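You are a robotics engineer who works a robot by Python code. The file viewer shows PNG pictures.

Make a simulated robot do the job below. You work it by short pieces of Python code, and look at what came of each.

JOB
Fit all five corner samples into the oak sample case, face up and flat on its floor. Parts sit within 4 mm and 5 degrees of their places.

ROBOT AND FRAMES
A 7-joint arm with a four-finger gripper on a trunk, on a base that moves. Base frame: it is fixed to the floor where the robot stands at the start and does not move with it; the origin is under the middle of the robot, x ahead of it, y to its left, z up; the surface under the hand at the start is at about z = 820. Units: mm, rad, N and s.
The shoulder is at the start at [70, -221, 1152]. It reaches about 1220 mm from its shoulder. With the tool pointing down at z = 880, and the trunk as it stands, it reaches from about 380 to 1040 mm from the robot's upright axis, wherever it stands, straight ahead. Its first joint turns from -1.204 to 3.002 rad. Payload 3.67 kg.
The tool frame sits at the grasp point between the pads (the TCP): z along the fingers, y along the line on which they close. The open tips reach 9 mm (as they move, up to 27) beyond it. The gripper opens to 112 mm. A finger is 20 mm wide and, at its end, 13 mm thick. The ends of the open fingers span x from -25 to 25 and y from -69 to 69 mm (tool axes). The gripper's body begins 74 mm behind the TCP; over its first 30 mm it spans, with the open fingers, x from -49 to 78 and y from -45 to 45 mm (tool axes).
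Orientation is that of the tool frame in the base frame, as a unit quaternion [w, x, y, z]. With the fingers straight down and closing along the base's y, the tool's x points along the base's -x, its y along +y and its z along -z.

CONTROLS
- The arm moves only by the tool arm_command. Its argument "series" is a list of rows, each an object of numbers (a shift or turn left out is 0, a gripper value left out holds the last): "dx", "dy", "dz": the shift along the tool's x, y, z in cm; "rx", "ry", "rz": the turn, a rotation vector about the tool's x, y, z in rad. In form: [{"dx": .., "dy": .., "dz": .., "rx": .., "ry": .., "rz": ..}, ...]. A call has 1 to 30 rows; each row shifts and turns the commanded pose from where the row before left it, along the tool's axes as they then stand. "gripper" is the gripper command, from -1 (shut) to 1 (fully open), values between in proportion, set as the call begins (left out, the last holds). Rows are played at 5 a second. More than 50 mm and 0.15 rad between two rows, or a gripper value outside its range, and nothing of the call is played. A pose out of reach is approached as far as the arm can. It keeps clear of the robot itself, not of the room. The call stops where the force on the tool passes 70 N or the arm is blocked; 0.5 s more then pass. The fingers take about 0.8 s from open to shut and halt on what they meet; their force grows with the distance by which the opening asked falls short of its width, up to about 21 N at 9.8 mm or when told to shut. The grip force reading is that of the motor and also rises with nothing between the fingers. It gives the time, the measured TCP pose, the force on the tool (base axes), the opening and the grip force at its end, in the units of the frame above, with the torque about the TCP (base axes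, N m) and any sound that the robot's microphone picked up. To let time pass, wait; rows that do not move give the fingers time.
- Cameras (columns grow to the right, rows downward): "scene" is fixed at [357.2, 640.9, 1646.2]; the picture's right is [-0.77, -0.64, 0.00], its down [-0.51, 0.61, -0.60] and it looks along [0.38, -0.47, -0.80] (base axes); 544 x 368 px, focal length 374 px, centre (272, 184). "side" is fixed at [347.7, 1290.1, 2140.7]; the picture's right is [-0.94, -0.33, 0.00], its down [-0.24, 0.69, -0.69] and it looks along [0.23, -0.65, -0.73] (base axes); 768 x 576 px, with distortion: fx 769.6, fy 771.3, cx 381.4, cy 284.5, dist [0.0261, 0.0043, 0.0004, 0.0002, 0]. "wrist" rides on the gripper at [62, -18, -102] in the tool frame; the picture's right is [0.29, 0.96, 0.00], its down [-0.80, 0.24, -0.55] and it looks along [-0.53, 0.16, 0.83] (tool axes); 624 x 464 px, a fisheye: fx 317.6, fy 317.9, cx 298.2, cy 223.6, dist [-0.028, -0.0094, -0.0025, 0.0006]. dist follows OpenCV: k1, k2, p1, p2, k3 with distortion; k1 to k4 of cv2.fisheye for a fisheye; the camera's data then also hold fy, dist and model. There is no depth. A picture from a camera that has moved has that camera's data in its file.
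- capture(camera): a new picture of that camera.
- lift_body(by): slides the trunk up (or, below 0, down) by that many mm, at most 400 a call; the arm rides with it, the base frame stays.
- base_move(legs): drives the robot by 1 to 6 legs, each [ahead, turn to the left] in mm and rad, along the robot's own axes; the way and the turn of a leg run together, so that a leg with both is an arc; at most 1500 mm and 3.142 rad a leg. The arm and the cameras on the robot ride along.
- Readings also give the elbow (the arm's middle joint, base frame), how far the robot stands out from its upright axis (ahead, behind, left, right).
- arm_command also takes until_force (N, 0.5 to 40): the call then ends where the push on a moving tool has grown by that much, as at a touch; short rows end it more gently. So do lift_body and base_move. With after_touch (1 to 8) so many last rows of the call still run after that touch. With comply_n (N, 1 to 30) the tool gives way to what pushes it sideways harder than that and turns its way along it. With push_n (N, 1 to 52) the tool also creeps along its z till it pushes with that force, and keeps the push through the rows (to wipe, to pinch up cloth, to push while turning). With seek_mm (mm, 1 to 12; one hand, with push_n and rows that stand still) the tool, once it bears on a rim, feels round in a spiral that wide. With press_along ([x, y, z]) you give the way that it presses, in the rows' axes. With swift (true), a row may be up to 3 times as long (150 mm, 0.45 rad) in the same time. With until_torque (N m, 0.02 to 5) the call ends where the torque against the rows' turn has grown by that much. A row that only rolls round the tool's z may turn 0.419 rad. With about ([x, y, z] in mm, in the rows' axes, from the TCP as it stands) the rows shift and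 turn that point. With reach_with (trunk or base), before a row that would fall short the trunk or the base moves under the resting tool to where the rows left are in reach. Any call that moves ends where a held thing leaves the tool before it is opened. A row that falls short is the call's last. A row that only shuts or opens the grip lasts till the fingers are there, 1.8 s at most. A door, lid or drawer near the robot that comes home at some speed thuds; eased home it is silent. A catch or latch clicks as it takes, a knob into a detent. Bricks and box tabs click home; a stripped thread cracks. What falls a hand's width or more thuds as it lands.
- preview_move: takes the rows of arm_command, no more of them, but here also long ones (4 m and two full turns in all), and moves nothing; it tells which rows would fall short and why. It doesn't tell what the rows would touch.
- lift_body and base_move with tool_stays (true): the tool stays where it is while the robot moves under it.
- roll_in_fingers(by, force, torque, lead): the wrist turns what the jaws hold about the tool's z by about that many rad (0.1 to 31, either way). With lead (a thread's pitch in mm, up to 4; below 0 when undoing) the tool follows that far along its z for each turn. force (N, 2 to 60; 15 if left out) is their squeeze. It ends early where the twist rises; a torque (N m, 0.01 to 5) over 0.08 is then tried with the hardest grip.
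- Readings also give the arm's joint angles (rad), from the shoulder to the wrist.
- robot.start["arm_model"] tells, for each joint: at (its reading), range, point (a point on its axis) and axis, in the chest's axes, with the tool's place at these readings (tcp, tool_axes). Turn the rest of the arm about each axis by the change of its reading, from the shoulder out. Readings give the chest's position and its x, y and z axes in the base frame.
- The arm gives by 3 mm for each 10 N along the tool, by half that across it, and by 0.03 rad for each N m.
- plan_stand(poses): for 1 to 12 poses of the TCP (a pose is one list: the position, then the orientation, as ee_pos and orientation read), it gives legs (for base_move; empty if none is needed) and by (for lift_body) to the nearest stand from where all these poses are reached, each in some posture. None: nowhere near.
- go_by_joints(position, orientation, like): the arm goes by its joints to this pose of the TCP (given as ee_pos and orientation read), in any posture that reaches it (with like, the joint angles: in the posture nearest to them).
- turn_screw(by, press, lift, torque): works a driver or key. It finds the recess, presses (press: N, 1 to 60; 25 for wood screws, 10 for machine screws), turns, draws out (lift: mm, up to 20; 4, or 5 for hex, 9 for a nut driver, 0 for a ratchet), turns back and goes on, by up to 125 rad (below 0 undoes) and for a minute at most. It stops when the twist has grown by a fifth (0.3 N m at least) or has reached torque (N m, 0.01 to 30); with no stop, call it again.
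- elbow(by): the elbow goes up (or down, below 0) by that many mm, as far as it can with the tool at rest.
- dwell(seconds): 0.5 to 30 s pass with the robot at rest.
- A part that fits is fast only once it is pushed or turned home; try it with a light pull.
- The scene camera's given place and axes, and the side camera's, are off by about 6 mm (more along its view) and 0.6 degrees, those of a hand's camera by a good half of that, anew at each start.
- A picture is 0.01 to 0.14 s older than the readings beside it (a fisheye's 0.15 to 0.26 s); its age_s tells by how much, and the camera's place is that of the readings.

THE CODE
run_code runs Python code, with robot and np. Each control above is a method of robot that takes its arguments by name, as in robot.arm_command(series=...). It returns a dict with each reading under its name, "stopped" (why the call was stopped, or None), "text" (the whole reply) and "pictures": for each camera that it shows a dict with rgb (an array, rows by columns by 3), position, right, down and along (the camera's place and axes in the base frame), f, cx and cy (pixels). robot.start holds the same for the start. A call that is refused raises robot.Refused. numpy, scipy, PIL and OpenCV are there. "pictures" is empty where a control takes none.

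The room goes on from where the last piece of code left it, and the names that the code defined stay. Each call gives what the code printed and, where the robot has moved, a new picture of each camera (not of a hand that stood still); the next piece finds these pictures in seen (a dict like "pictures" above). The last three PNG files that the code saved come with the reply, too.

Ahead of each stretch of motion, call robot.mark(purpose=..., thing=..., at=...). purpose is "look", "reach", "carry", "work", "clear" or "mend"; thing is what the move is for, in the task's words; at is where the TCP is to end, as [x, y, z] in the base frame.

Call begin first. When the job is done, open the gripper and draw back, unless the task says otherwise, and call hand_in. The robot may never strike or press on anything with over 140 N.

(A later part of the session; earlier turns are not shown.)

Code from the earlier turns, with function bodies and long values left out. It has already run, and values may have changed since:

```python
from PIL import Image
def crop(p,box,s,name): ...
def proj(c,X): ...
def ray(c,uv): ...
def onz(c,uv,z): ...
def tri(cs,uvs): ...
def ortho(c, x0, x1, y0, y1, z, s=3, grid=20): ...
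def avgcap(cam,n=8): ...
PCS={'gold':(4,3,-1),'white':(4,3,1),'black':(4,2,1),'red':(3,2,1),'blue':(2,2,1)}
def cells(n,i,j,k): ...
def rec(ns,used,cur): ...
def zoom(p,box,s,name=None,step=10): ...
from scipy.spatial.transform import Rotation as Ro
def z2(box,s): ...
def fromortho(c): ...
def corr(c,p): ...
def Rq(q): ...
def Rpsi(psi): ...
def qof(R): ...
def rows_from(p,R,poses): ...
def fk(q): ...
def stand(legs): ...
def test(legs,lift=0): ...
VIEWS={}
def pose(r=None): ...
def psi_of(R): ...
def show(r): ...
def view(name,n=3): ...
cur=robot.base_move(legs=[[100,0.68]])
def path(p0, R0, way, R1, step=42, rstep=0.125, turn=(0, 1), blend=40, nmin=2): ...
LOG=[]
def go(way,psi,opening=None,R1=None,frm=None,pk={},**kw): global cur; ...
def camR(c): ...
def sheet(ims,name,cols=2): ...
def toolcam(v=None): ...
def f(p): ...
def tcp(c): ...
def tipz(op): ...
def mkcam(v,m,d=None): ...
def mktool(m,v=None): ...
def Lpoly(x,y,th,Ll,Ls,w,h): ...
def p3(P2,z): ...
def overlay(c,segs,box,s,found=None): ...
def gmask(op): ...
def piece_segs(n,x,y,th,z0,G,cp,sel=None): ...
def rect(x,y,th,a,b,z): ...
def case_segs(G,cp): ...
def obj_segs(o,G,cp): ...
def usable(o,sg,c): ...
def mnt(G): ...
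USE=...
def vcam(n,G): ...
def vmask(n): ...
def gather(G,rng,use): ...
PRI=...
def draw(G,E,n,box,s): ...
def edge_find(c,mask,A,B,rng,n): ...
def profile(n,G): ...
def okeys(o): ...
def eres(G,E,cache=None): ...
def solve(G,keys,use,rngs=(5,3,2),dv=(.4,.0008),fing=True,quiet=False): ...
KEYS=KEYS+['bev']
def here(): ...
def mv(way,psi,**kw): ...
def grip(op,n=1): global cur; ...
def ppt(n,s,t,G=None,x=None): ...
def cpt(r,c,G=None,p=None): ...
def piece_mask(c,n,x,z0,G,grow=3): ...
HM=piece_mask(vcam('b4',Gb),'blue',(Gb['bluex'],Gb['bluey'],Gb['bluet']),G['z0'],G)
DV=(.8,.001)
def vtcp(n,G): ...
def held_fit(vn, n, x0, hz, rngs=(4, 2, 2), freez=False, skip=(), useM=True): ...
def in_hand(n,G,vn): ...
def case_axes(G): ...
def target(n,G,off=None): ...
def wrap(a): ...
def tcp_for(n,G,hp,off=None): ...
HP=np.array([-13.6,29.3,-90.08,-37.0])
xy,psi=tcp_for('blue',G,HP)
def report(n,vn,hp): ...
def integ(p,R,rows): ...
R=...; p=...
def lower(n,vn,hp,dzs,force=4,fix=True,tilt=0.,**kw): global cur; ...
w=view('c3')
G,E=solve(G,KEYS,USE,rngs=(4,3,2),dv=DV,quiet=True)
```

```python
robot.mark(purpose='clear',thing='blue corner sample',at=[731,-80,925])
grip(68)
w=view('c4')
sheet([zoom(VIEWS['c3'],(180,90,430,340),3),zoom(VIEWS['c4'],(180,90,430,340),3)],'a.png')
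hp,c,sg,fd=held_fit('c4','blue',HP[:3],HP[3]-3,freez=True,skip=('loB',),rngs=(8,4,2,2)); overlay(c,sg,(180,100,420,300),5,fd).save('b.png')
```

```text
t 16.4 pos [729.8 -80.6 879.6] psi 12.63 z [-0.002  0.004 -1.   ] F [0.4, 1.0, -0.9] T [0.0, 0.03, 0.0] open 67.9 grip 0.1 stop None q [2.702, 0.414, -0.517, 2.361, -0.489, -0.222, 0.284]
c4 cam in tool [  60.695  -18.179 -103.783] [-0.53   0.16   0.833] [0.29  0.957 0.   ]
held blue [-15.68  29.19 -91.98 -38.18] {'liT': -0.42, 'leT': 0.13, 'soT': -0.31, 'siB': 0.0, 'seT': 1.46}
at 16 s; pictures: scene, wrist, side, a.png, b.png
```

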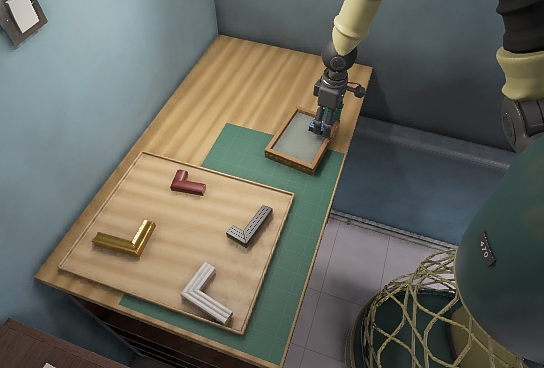

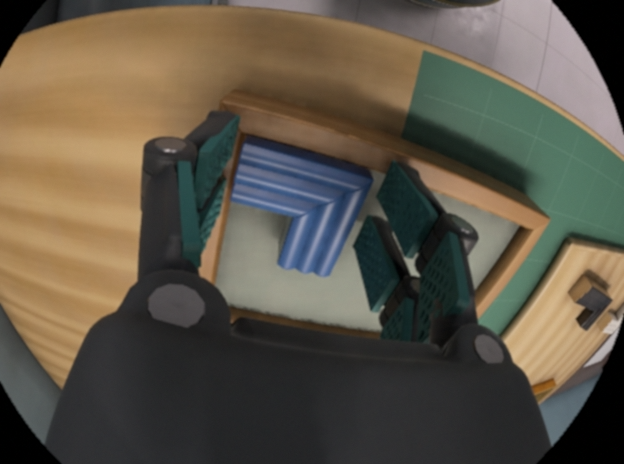

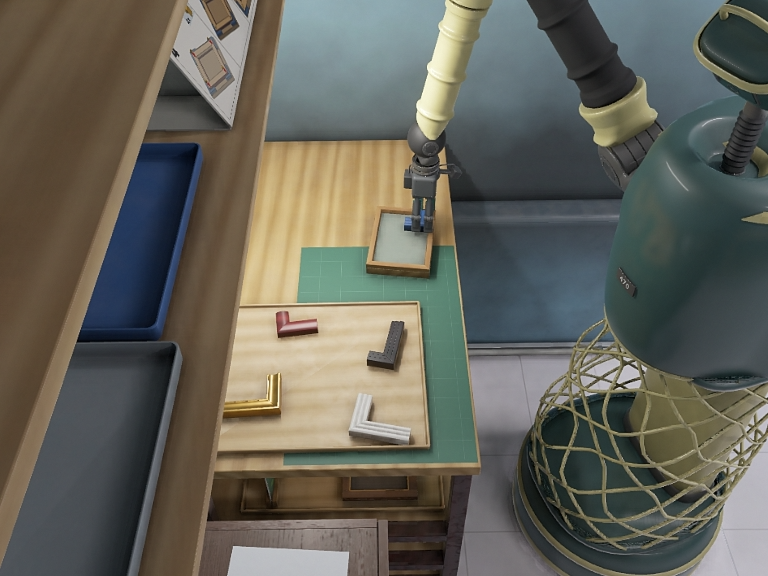

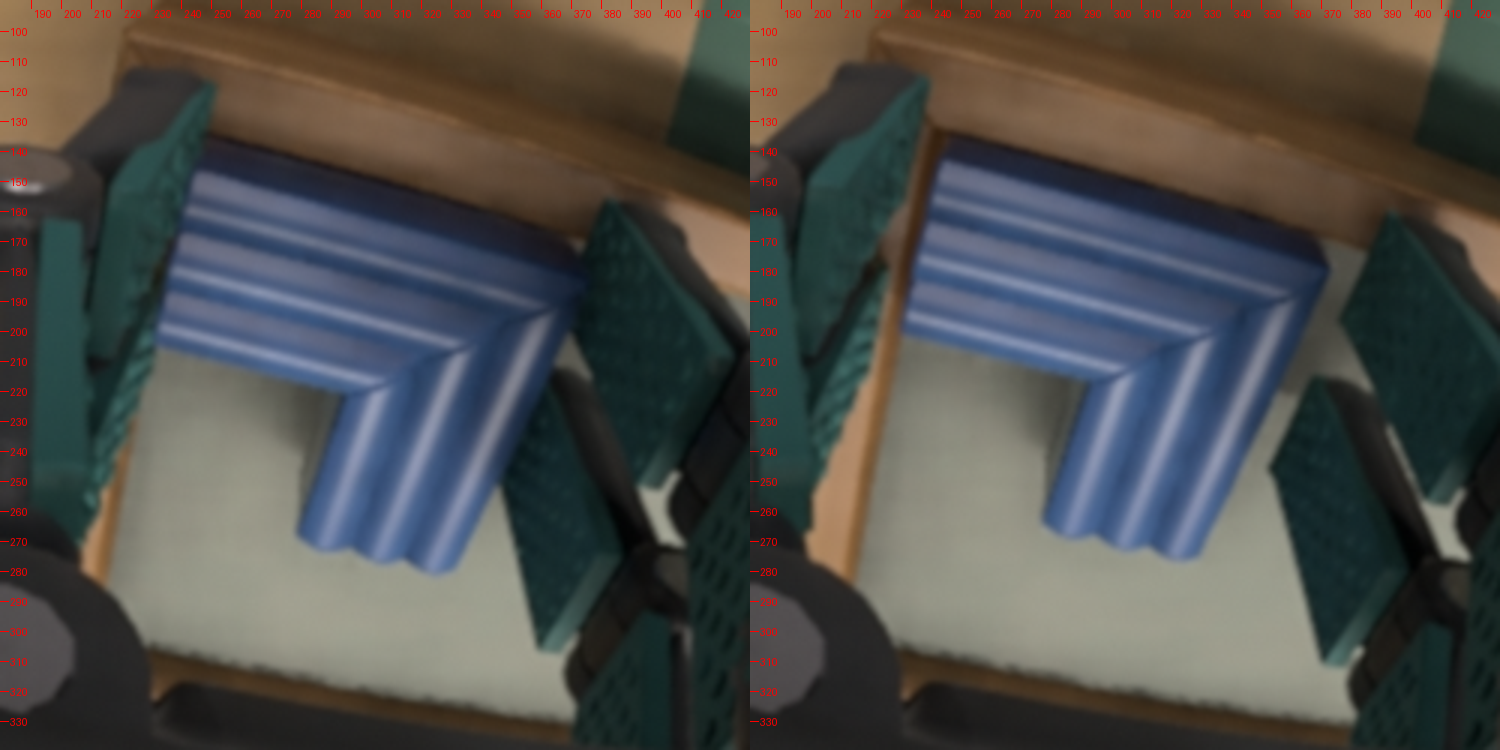

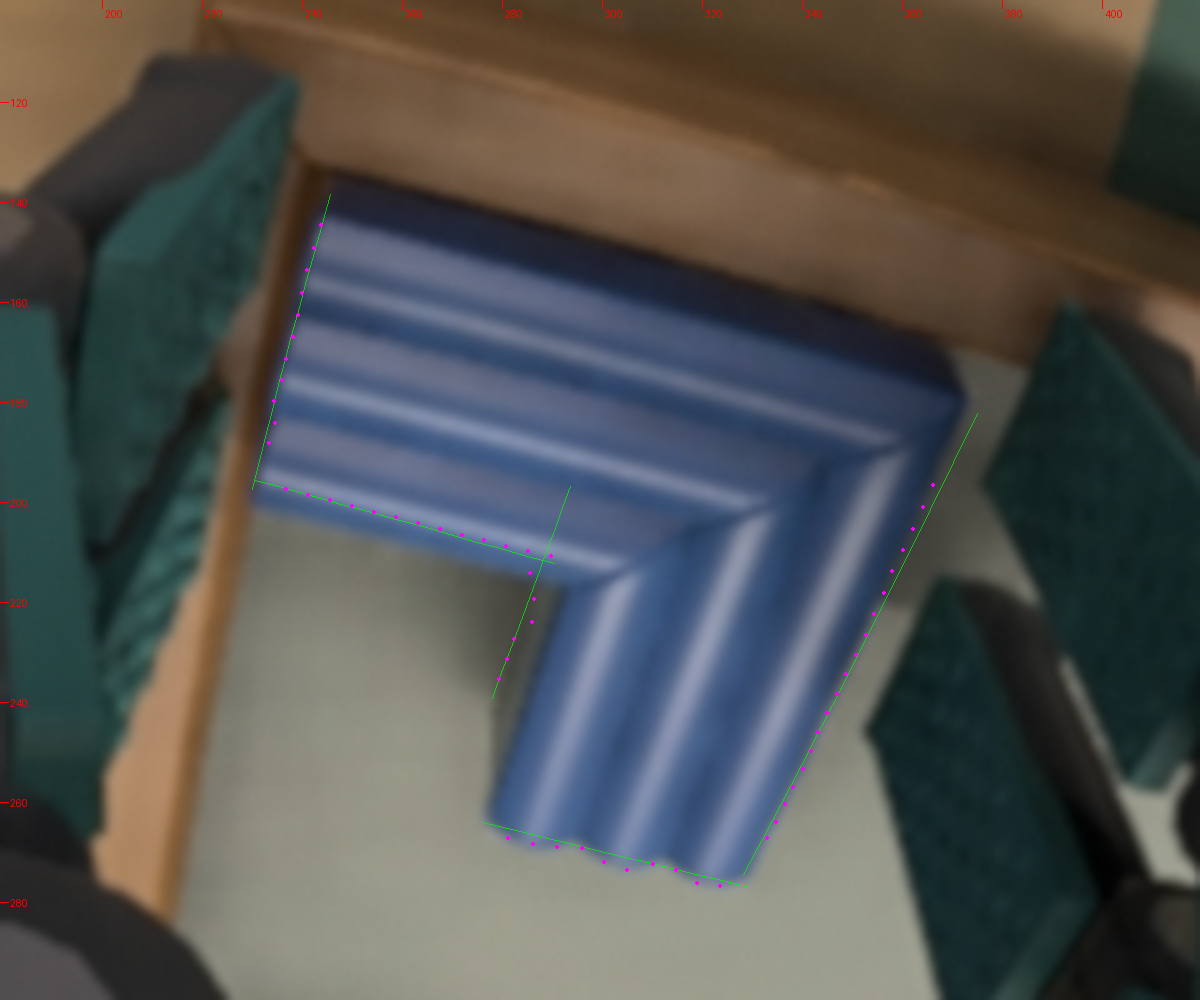

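```python
def setp(o,x): G[o+'x'],G[o+'y'],G[o+'t']=map(float,x[:3])
t=target('blue',G,(-.3,-.6)); setp('blue2',t); KEYS+=['blue2x','blue2y','blue2t']
for i in range(6): G['c4_%d'%i]=float((np.r_[vtcp('c3',G)[0]-tcp(VIEWS['c4'])[0],0,0,0])[i])
VIEWS['c4']['skip']={'blue2':('loB','siB')}
USE['c4']=['case','black','blue2']
VIEWS['c4']['occ']=['blue2']
def gather(G,rng,use):
    E=[]
    for n,objs in use.items():
        c=vcam(n,G); M0=vmask(n); occ={o:piece_mask(c,o.rstrip('2'),(G[o+'x'],G[o+'y'],G[o+'t']),G['zf'],G,grow=2) for o in objs if o.endswith('2')}
        for o in objs:
            sg=obj_segs(o,G,c['position']); M=M0.copy()
            for o2,m in occ.items():
                if o=='case': M|=m
            for k in usable(o,sg,c):
                if k in VIEWS[n].get('skip',{}).get(o,()): continue
                if o.endswith('2') and k[2]=='B' and k not in VIEWS[n].get('allow',{}).get(o,()): continue
                A,B,_=sg[k]; px=np.linalg.norm(proj(c,A)-proj(c,B)); fnd=edge_find(c,M,A,B,rng,int(np.clip(px/5,3,16)))
                if len(fnd)>=2: E.append((n,o,k,np.array([e[0] for e in fnd]),np.array([e[1] for e in fnd]),np.array([e[2] for e in fnd])))
    return E
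G,E=solve(G,KEYS,USE,rngs=(2,2),dv=DV,quiet=True)
def placed(n):
    o=n+'2'; t=target(n,G,(0,0)); e1,e2=case_axes(G); L,S,h=PCS[n]; w=G['w']; args=((L-1)*G['pitch']+w,(S-1)*G['pitch']+w,w,h)
    d=Lpoly(G[o+'x'],G[o+'y'],G[o+'t'],*args)-Lpoly(*t,*args)
    print(n,'off e1',(d@e1).round(1),'e2',(d@e2).round(1),'ang %.2f'%wrap(G[o+'t']-t[2]))
placed('blue'); draw(G,E,'c4',(180,60,624,360),3).save('a.png')
p,R=vtcp('c4',G); g=ppt('red',58.8,14.2); print(g)
robot.mark(purpose='reach',thing='red corner sample',at=[g[0],g[1],857])
go([[p[0],p[1],915]],psi_of(R),frm=(p,R),pk=dict(nmin=2)) if False else None
go([[p[0],p[1],935],[g[0]-12,g[1]-25,935],[g[0],g[1],900]],28.2,frm=(p,R),pk=dict(turn=(.1,.9),blend=50))
w=view('r1'); Image.fromarray(w['rgb']).resize((1248,928),Image.BICUBIC).save('b.png')
```

```text
H=21.99(0.17) reed=2.66(0.31) dome=4.70(0.32) w=28.49(0.12) pitch=30.09(0.06) z0=823.70(0.46) cx=762.21(2.93) cy=-12.49(13.06) cth=12.52(0.09) ca=123.76(0.32) cb=185.49(26.75) wall=11.21(0.10) zr=852.30(0.49) zf=838.81(0.51) bluex=713.08(0.49) bluey=543.99(0.49) bluet=-81.15(0.18) whitex=690.56(0.47) whitey=537.54(0.48) whitet=187.95(0.12) blackx=658.45(0.40) blacky=357.30(0.42) blackt=-82.46(0.14) redx=926.21(0.74) redy=357.77(0.61) redt=208.06(0.40) px=691.47(0.76) py=847.54(1.34) pz=797.80(1.00) pth=16.10(0.18) pa=210.79(0.78) pb=148.77(0.64) mx=-0.86(0.20) my=-2.99(0.18) mz=-0.34(0.25) mrx=-0.0024(0.0009) mry=0.0077(0.0012) mrz=0.0040(0.0009) bev=4.98(0.21) blue2x=711.33(0.46) blue2y=-54.66(0.50) blue2t=282.98(0.33)
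blue off e1 [0.6 1.  1.  0.8 0.8 0.6] e2 [0.7 0.7 1.  1.  1.2 1.2] ang 0.47
[881.    317.584]
t 19.5 pos [880.8 315.  900.1] psi 27.91 z [-0.001  0.004 -1.   ] F [0.1, 0.4, 0.5] T [-0.01, 0.01, 0.02] open 67.9 grip 0.2 stop None q [2.318, 0.182, 0.089, 1.665, -0.298, -0.675, 0.346]
r1 cam in tool [  59.95   -17.478 -102.227] [-0.528  0.159  0.834] [ 0.288  0.958 -0.   ]
at 20 s; pictures: scene, wrist, side, a.png, b.png
```

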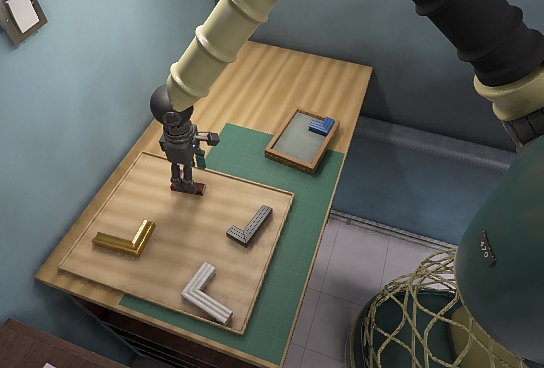

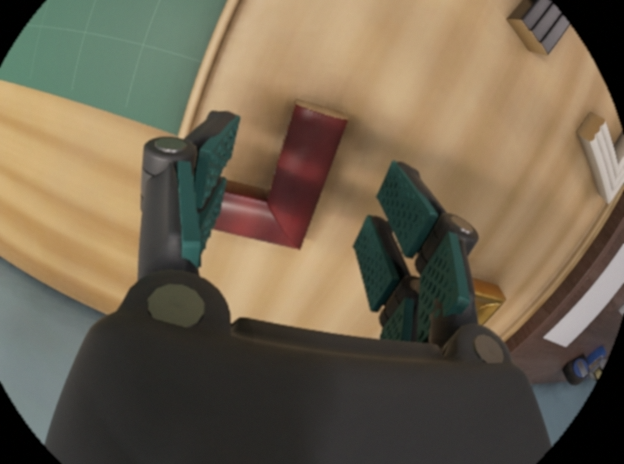

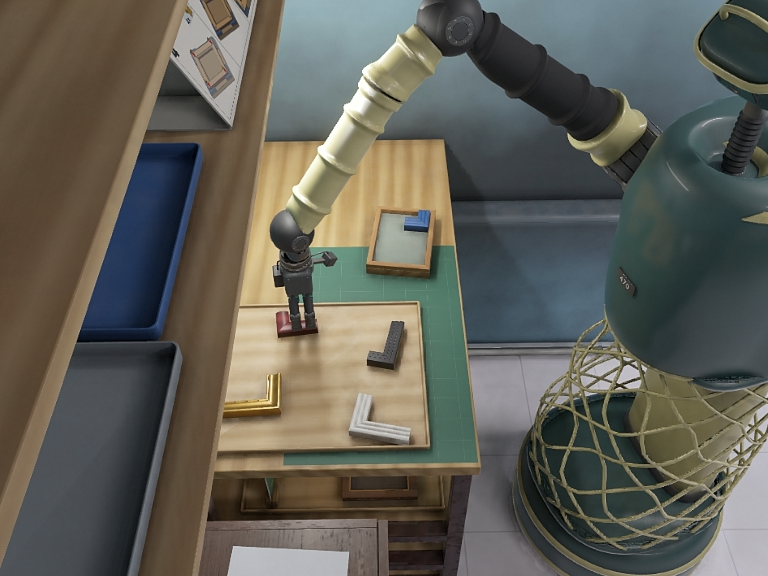

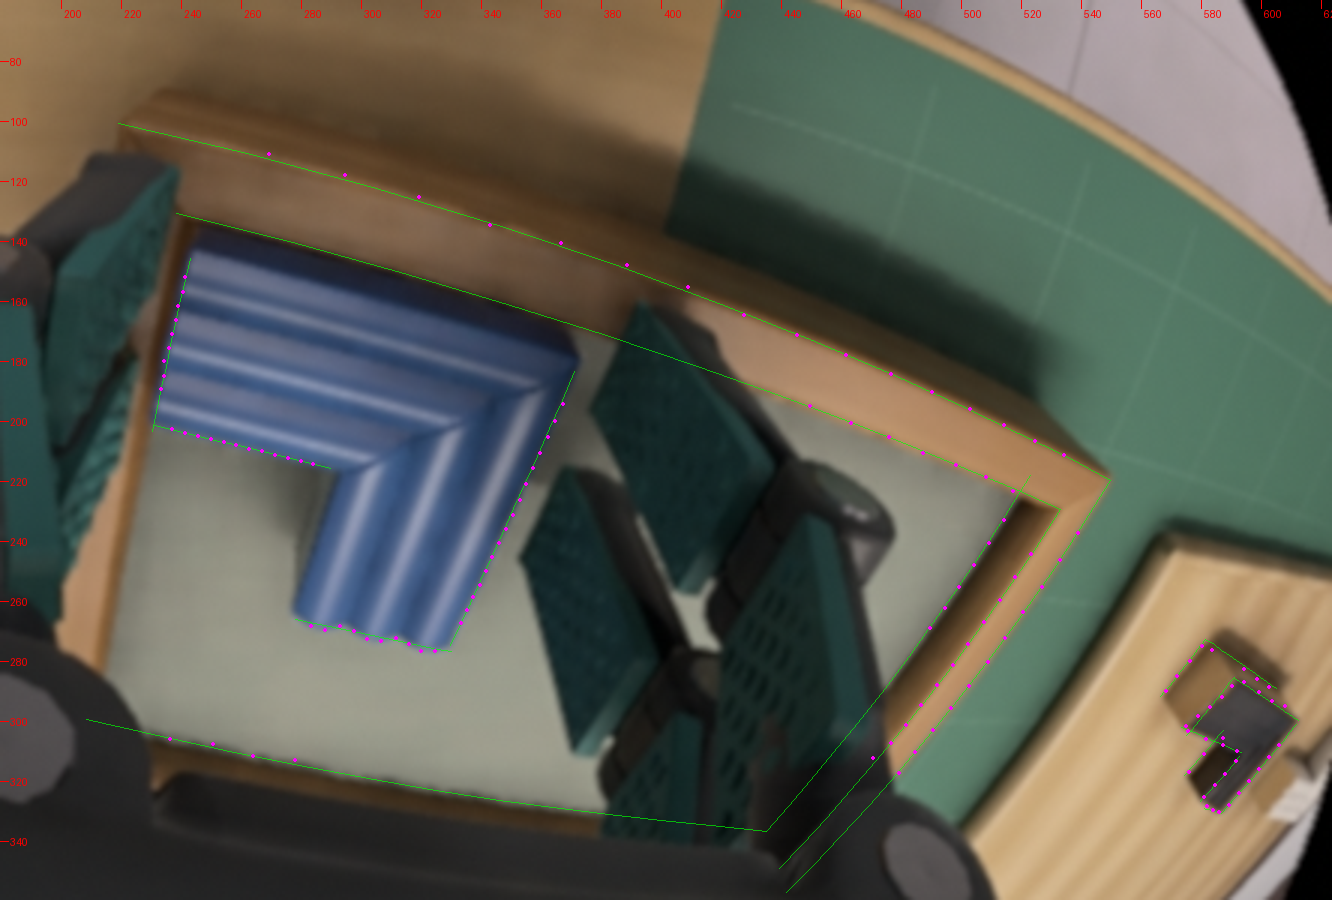

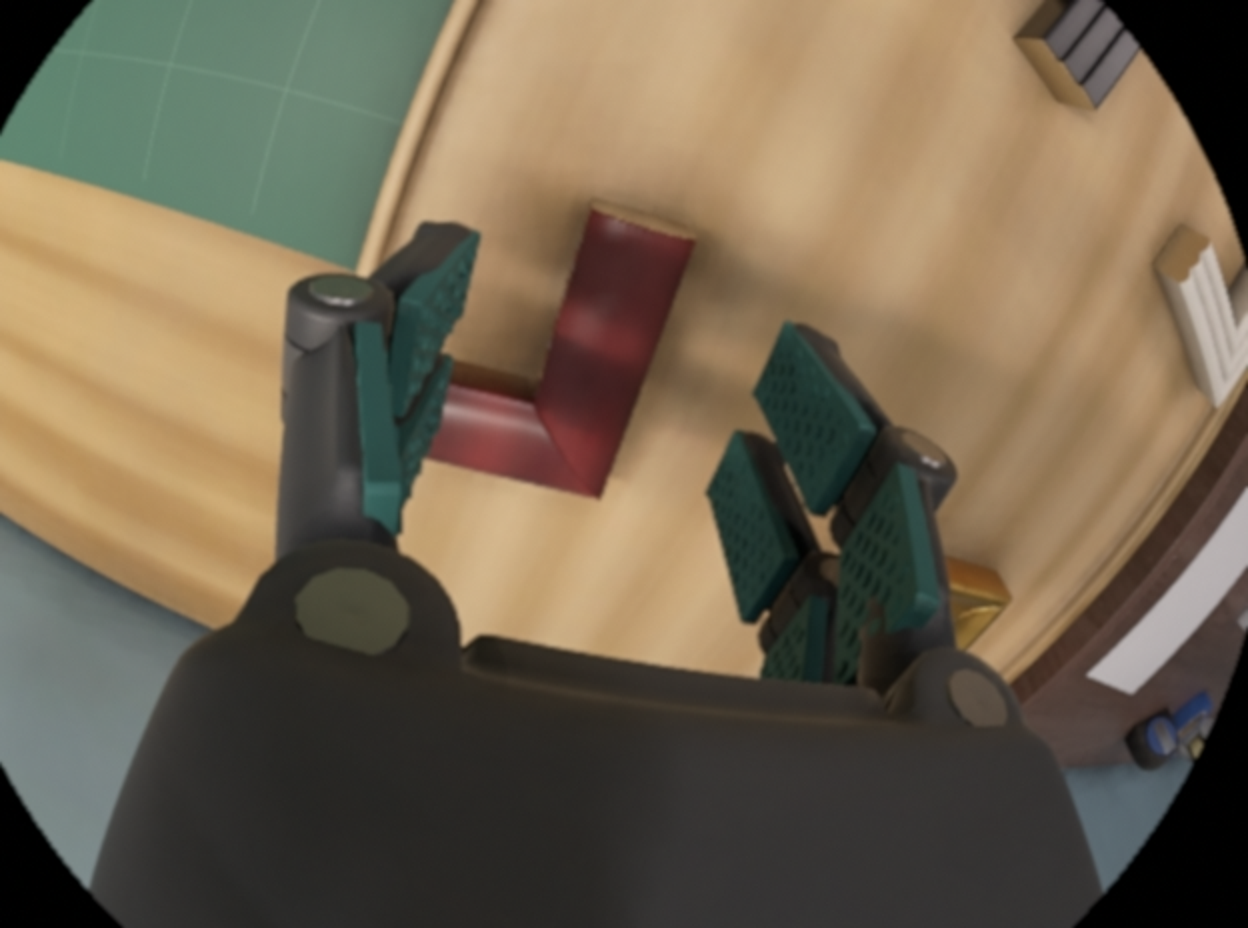

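```python
PRI['cb']=(183.9,.5); G['cb']=183.9; G['cy']=-11.5
USE['r1']=['red','black','white','paper']
G,E=solve(G,KEYS,USE,rngs=(4,2,2),dv=DV,quiet=True); placed('blue')
draw(G,E,'r1',(160,0,624,350),3).save('a.png')
g=ppt('red',58.8,14.2); psi=wrap(G['redt']-180); print(g,psi,vtcp('r1',G))
```

```text
H=22.01(0.15) reed=2.57(0.28) dome=5.02(0.26) w=28.44(0.10) pitch=30.12(0.05) z0=823.79(0.44) cx=761.98(0.39) cy=-11.69(0.50) cth=12.44(0.09) ca=123.75(0.31) cb=183.90(0.50) wall=11.24(0.10) zr=852.19(0.48) zf=838.73(0.50) bluex=712.95(0.44) bluey=544.13(0.46) bluet=-81.14(0.17) whitex=690.45(0.43) whitey=537.67(0.45) whitet=187.93(0.12) blackx=658.38(0.36) blacky=357.45(0.38) blackt=-82.39(0.14) redx=925.62(0.53) redy=358.56(0.46) redt=208.29(0.24) px=690.97(0.67) py=846.72(1.11) pz=798.90(0.81) pth=16.07(0.17) pa=210.01(0.59) pb=148.65(0.58) mx=-1.03(0.18) my=-3.15(0.16) mz=-0.38(0.24) mrx=-0.0035(0.0008) mry=0.0090(0.0009) mrz=0.0037(0.0009) bev=5.12(0.19) blue2x=711.36(0.45) blue2y=-54.76(0.49) blue2t=282.96(0.32)
blue off e1 [0.7 1.2 1.2 1.  1.  0.7] e2 [-0.2 -0.2  0.1  0.1  0.3  0.3] ang 0.52
[880.577 318.185] 28.294163522155714 (array([881.229, 315.335, 898.406]), array([[-0.884, -0.468, -0.004],
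       [-0.468,  0.884,  0.001],
       [ 0.003,  0.003, -1.   ]]))
at 20 s; pictures: a.png
```

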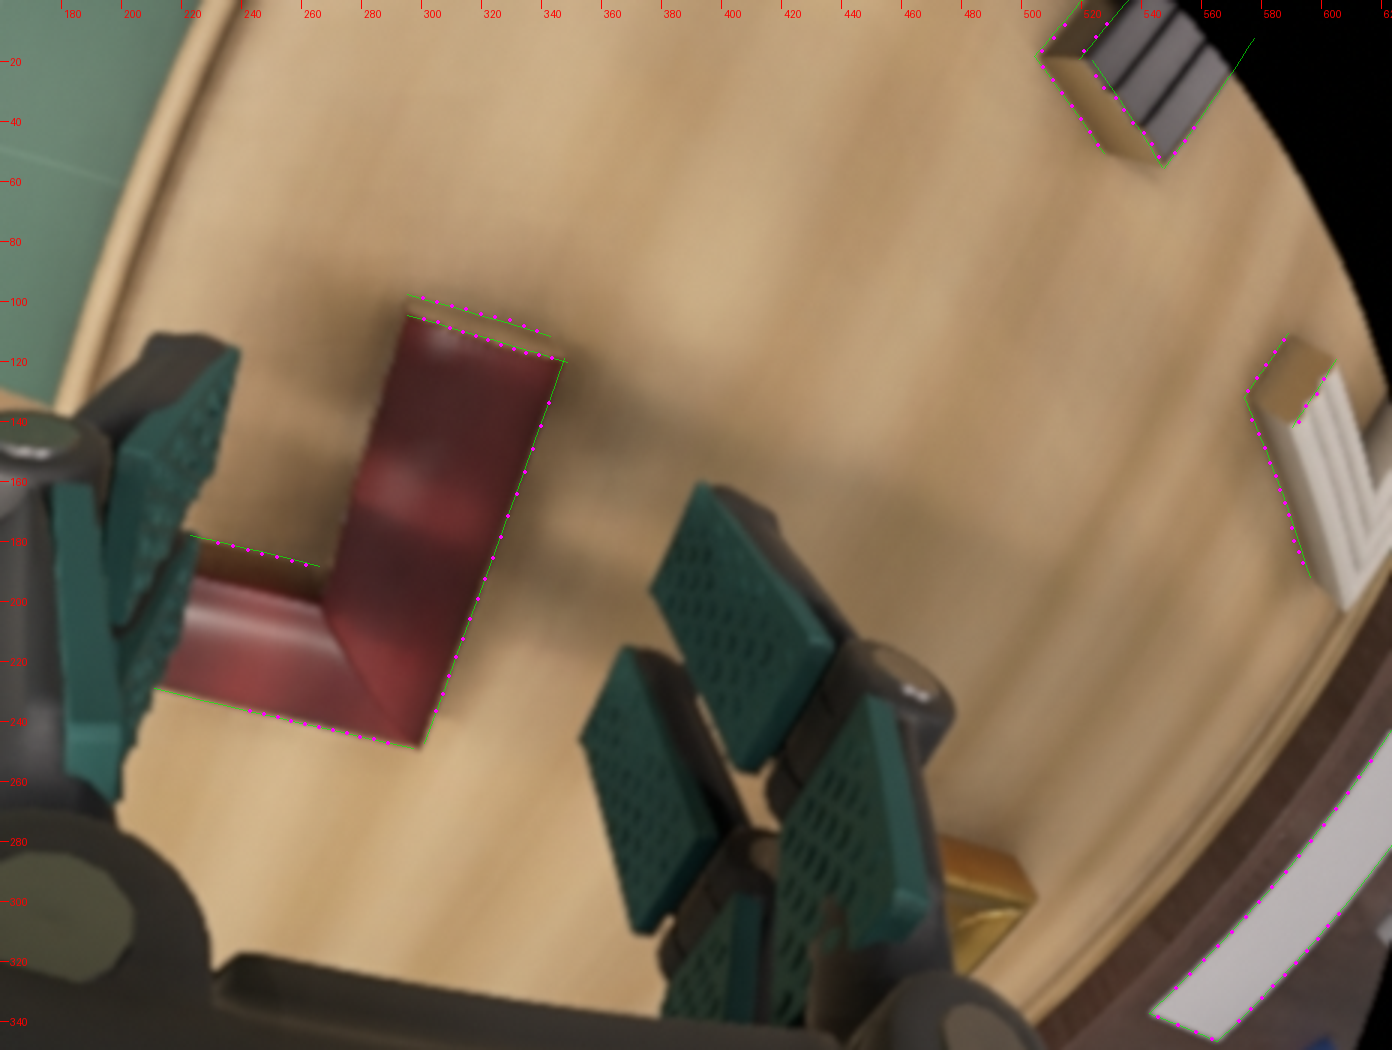

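```python
def cmdR():
    p,R=vtcp('base',G)
    for rows,_,_ in LOG: p,R=integ(p,R,rows)
    return R
def frm(vn):
    p,R=vtcp(vn,G); C=cmdR(); return p,Ro.from_euler('z',wrap(psi_of(R)-psi_of(C)),degrees=True).as_matrix()@C
print(cmdR()[:,2],psi_of(cmdR()))
go([[g[0],g[1],880],[g[0],g[1],858]],psi,frm=frm('r1'),opening=44,pk=dict(step=20,turn=(0,.6),blend=10))
w=view('r2'); USE['r2']=['red','black','white','paper']
G,E=solve(G,KEYS,USE,rngs=(4,2),dv=DV,quiet=True); h=in_hand('red',G,'r2'); print(h)
if abs(h[0]-58.8)<2.5 and abs(h[1]-14.2)<2.5 and -37<h[3]<-31:
    grip(0); w=view('r3')
Image.fromarray(w['rgb']).resize((1248,928),Image.BICUBIC).save('b.png')
```

```text
[-0.001 -0.003 -1.   ] 27.938932140039782
t 20.7 pos [880.3 318.  857.6] psi 28.49 z [-0.002  0.001 -1.   ] F [0.0, 0.0, -1.0] T [0.0, 0.01, 0.04] open 44.0 grip 0.1 stop None q [2.255, 0.173, 0.089, 1.655, -0.3, -0.625, 0.342]
r2 cam in tool [  61.62   -18.042 -103.555] [-0.532  0.161  0.831] [ 0.286  0.958 -0.002]
H=22.04(0.15) reed=2.62(0.28) dome=5.15(0.25) w=28.47(0.10) pitch=30.14(0.05) z0=823.51(0.42) cx=761.98(0.38) cy=-11.75(0.49) cth=12.43(0.09) ca=123.74(0.30) cb=183.90(0.50) wall=11.25(0.10) zr=852.00(0.47) zf=838.55(0.49) bluex=712.94(0.41) bluey=544.23(0.44) bluet=-81.14(0.17) whitex=690.46(0.41) whitey=537.79(0.44) whitet=187.92(0.12) blackx=658.25(0.34) blacky=357.53(0.36) blackt=-82.39(0.14) redx=925.71(0.46) redy=358.50(0.41) redt=208.21(0.19) px=690.91(0.63) py=846.73(1.01) pz=798.83(0.73) pth=16.05(0.16) pa=209.86(0.51) pb=148.70(0.55) mx=-1.08(0.18) my=-3.17(0.15) mz=-0.40(0.24) mrx=-0.0037(0.0007) mry=0.0094(0.0009) mrz=0.0038(0.0009) bev=5.01(0.20) blue2x=711.37(0.44) blue2y=-54.79(0.49) blue2t=282.93(0.32)
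[ 59.327  13.965 179.769 -35.598]
t 21.4 pos [880.2 317.5 858.1] psi 28.49 z [-0.003  0.003 -1.   ] F [0.1, 0.2, 0.1] T [0.01, 0.05, 0.01] open 28.9 grip 21.1 stop None q [2.257, 0.175, 0.087, 1.655, -0.3, -0.625, 0.34]
r3 cam in tool [  60.753  -18.85  -104.325] [-0.531  0.158  0.832] [0.287 0.958 0.001]
at 21 s; pictures: scene, wrist, side, b.png
```

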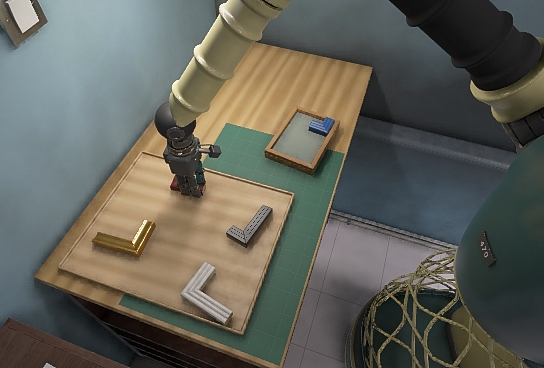

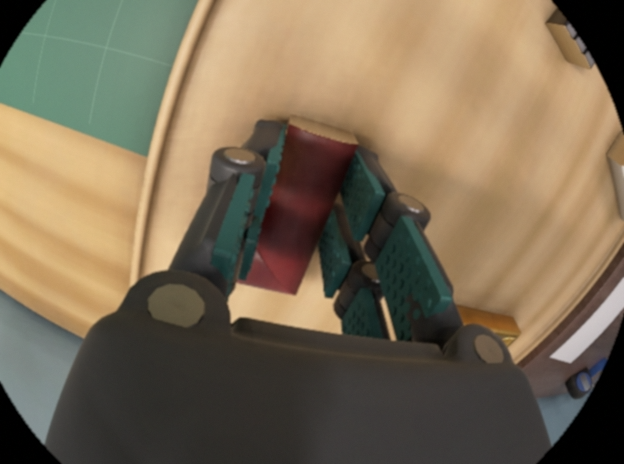

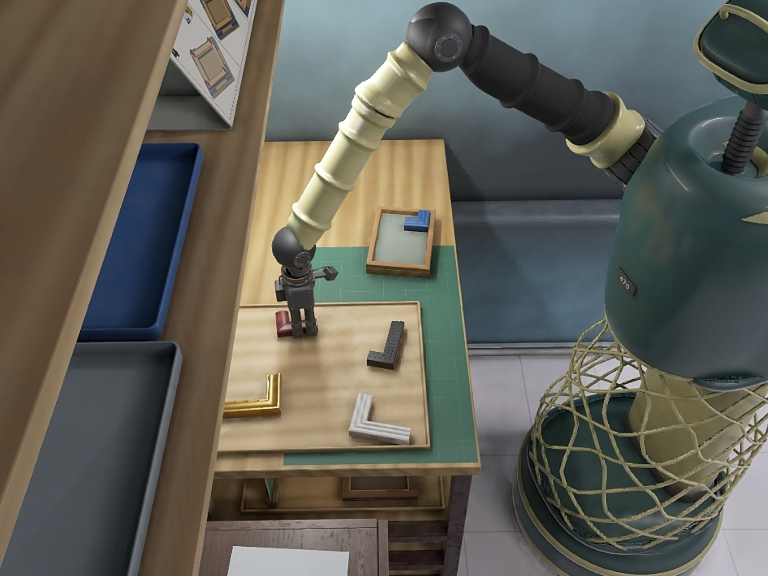

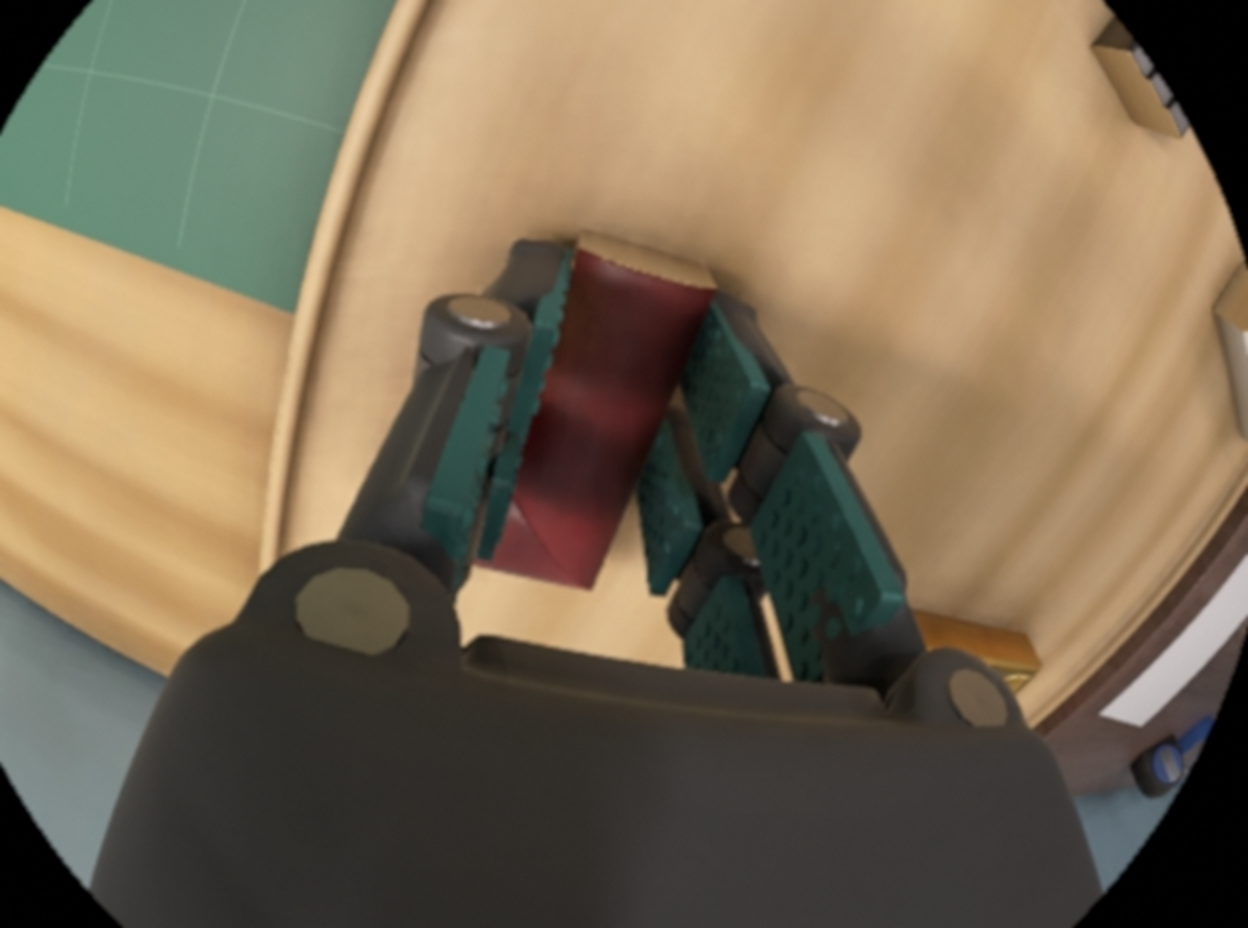

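```python
HP,c,sg,fd=held_fit('r3','red',np.r_[h[0],14.25,180.],h[3],rngs=(2,2))
HP=np.array([HP[0],14.3,180.,h[3]])
xy,psi=tcp_for('red',G,HP); print(xy,psi)
robot.mark(purpose='carry',thing='red corner sample',at=[xy[0],xy[1],874])
p,R=frm('r2')
go([[p[0],p[1],925],[xy[0]+8,xy[1]+22,925],[xy[0],xy[1],902]],psi,frm=(p,R),pk=dict(turn=(.08,.9),blend=45,rstep=.14))
w=view('r4'); Image.fromarray(w['rgb']).resize((1248,928),Image.BICUBIC).save('b.png')
def held_mask(n,hp):
    c=mktool(mnt(G)); F=np.diag([-1.,1,-1])
    for k in('position','right','down','along'): c[k]=F@c[k]
    return piece_mask(c,n,hp[:3],hp[3],G)
HM=held_mask('red',HP); w['extra']=HM; USE['r4']=['case','blue2']
G,E=solve(G,KEYS,USE,rngs=(4,3,2),dv=DV,quiet=True); placed('blue'); report('red','r4',HP)
held_fit('r4','red',HP[:3],HP[3],rngs=(2,2))
draw(G,E,'r4',(120,20,520,350),3).save('a.png')
```

```text
held red [ 60.02  15.22 180.64 -35.6 ] {'loT': -0.05, 'leT': -0.88, 'leB': 0.42}
[740.129  15.194] -77.57423757985333
t 25.3 pos [741.8  17.6 901.9] psi -77.34 z [-0.005 -0.003 -1.   ] F [-0.5, -0.3, 0.2] T [-0.02, -0.01, 0.01] open 28.9 grip 21.8 stop None q [2.594, 0.138, -0.407, 2.309, 0.339, -0.298, 1.279]
r4 cam in tool [  61.526  -19.531 -102.321] [-0.53   0.16   0.833] [ 0.287  0.958 -0.001]
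H=22.11(0.14) reed=2.52(0.28) dome=5.13(0.25) w=28.37(0.10) pitch=30.13(0.05) z0=823.65(0.41) cx=761.90(0.35) cy=-11.15(0.39) cth=12.50(0.08) ca=123.99(0.24) cb=183.88(0.39) wall=11.26(0.08) zr=851.88(0.43) zf=838.37(0.45) bluex=712.94(0.41) bluey=544.27(0.43) bluet=-81.15(0.18) whitex=690.42(0.41) whitey=537.84(0.43) whitet=187.90(0.12) blackx=658.30(0.34) blacky=357.76(0.35) blackt=-82.40(0.14) redx=925.52(0.45) redy=358.64(0.40) redt=208.19(0.18) px=690.93(0.63) py=846.61(1.00) pz=799.18(0.73) pth=16.05(0.16) pa=209.75(0.51) pb=148.66(0.55) mx=-1.07(0.17) my=-3.16(0.15) mz=-0.33(0.24) mrx=-0.0040(0.0007) mry=0.0091(0.0008) mrz=0.0039(0.0009) bev=5.07(0.20) blue2x=711.16(0.42) blue2y=-54.71(0.49) blue2t=283.06(0.33)
blue off e1 [0.4 1.  1.  0.7 0.7 0.4] e2 [-0.5 -0.5 -0.2 -0.3  0.   0. ] ang 0.56
err e1 1.21 e2 -0.25 psi 0.14  bottom above rim 11.99 floor 25.50 tilt [-0.005 -0.003] tcp [741.381  15.915 899.464]
held red [ 60.79  15.08 179.99 -35.59] {'loT': -0.0, 'leT': 0.21, 'leB': -0.75, 'soT': 1.98}
at 25 s; pictures: scene, wrist, side, b.png, a.png
```

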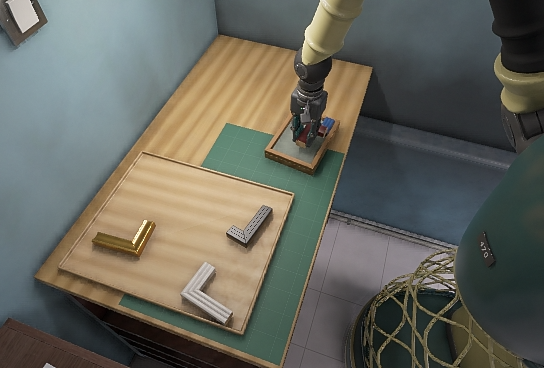

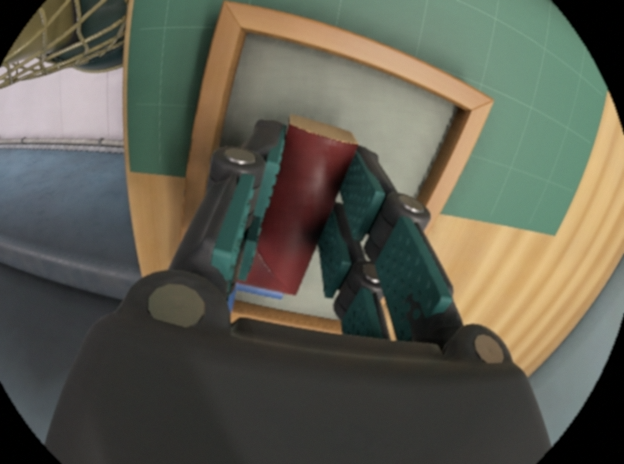

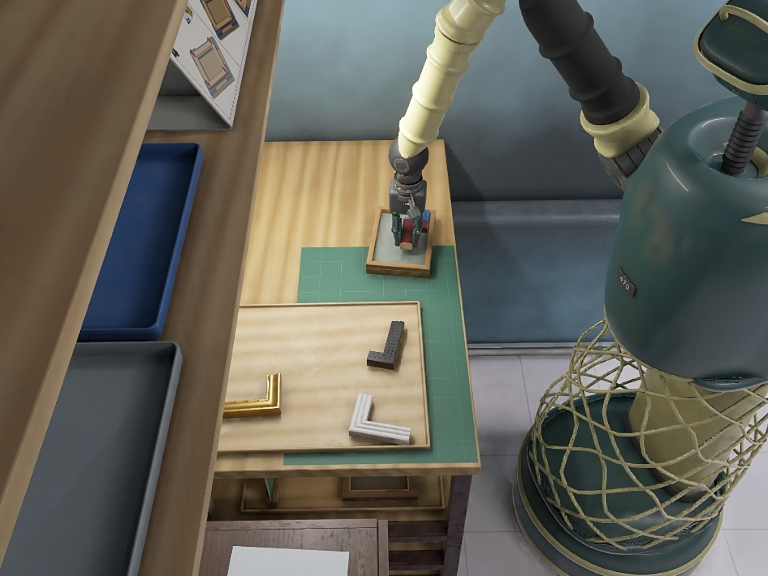

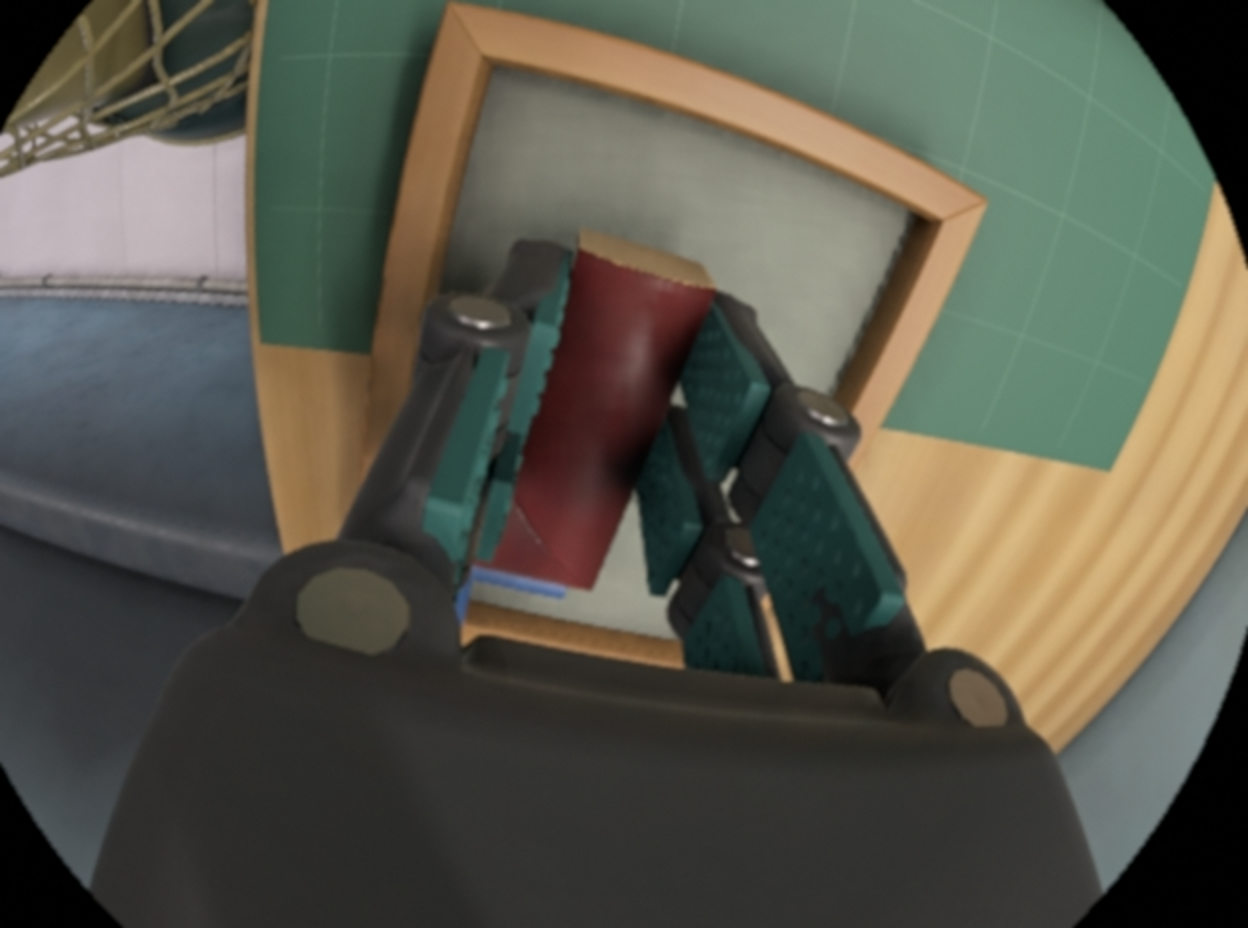

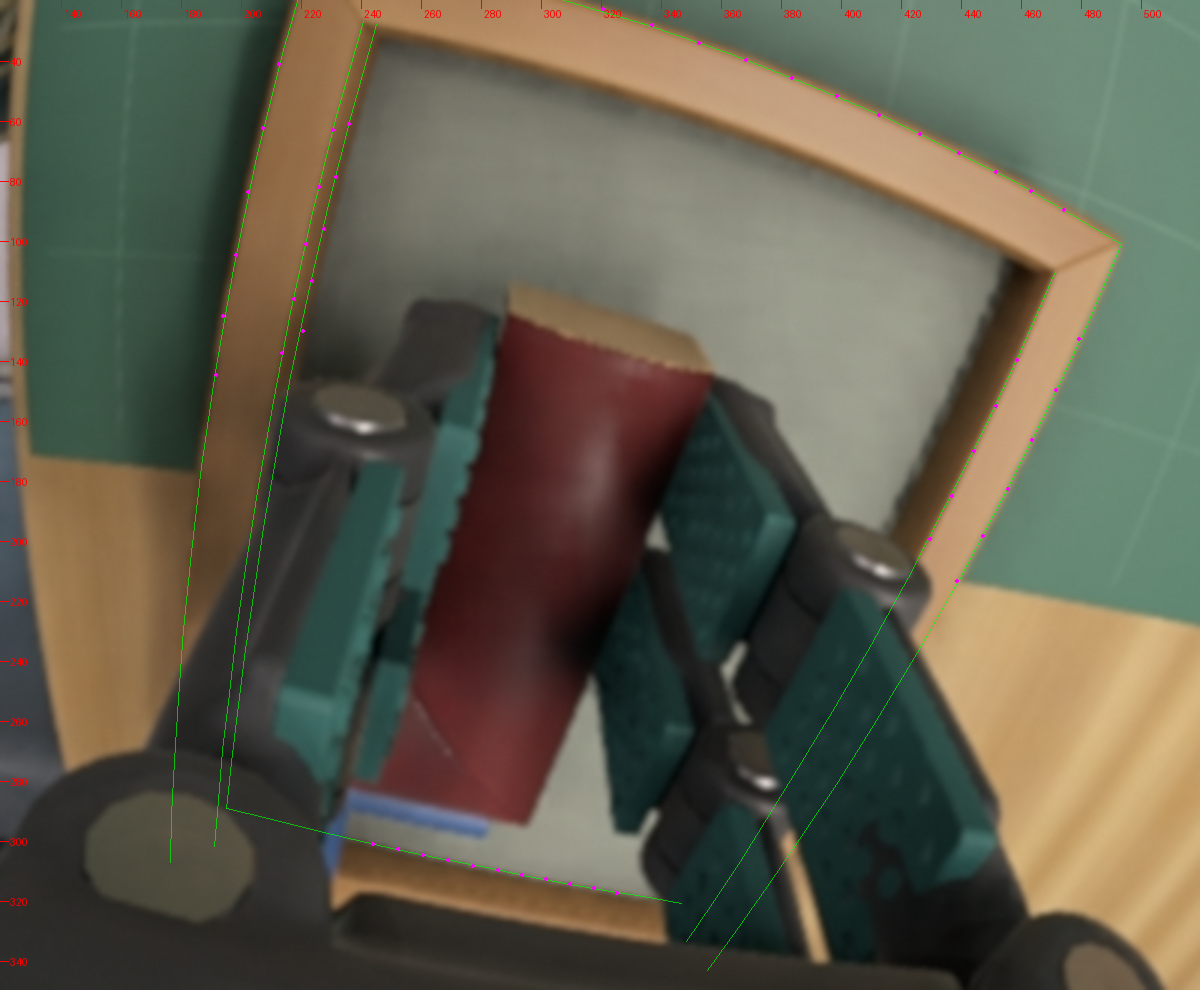

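```python
def toolframe_cam(vn):
    c=mktool(mnt(G),VIEWS[vn]); F=np.diag([-1.,1,-1])
    for k in('position','right','down','along'): c[k]=F@c[k]
    return c
def wire(n,x,z0):
    L,S,h=PCS[n]; w=G['w']; Ll=(L-1)*G['pitch']+w; Ls=(S-1)*G['pitch']+w; th=np.radians(x[2])
    a=np.array([np.cos(th),np.sin(th),0]); b=h*np.array([-a[1],a[0],0]); O=np.array([x[0],x[1],z0]); Z=np.array([0,0,1.]); s,z=profile(n,G); s=s*w; sg=[]
    for d,e,Ln in((a,b,Ll),(b,a,Ls)):
        pr=[O+d*Ln]+[O+d*Ln+e*s[i]+Z*z[i] for i in range(25)]+[O+d*Ln+e*w,O+d*Ln]; sg+=list(zip(pr[:-1],pr[1:]))
        sg+=[(O+Z*z[0],O+Z*z[0]+d*Ln),(O+Z*z[-1]+e*w+d*w,O+Z*z[-1]+e*w+d*Ln),(O,O+d*Ln)]
    return sg
sheet([overlay(toolframe_cam('r2'),wire('red',h[:3],h[3]),(225,105,375,305),5),overlay(toolframe_cam('r4'),wire('red',[59.3,14.3,180],h[3]),(225,105,375,305),5)],'a.png')
```

```text
at 25 s; pictures: a.png
```

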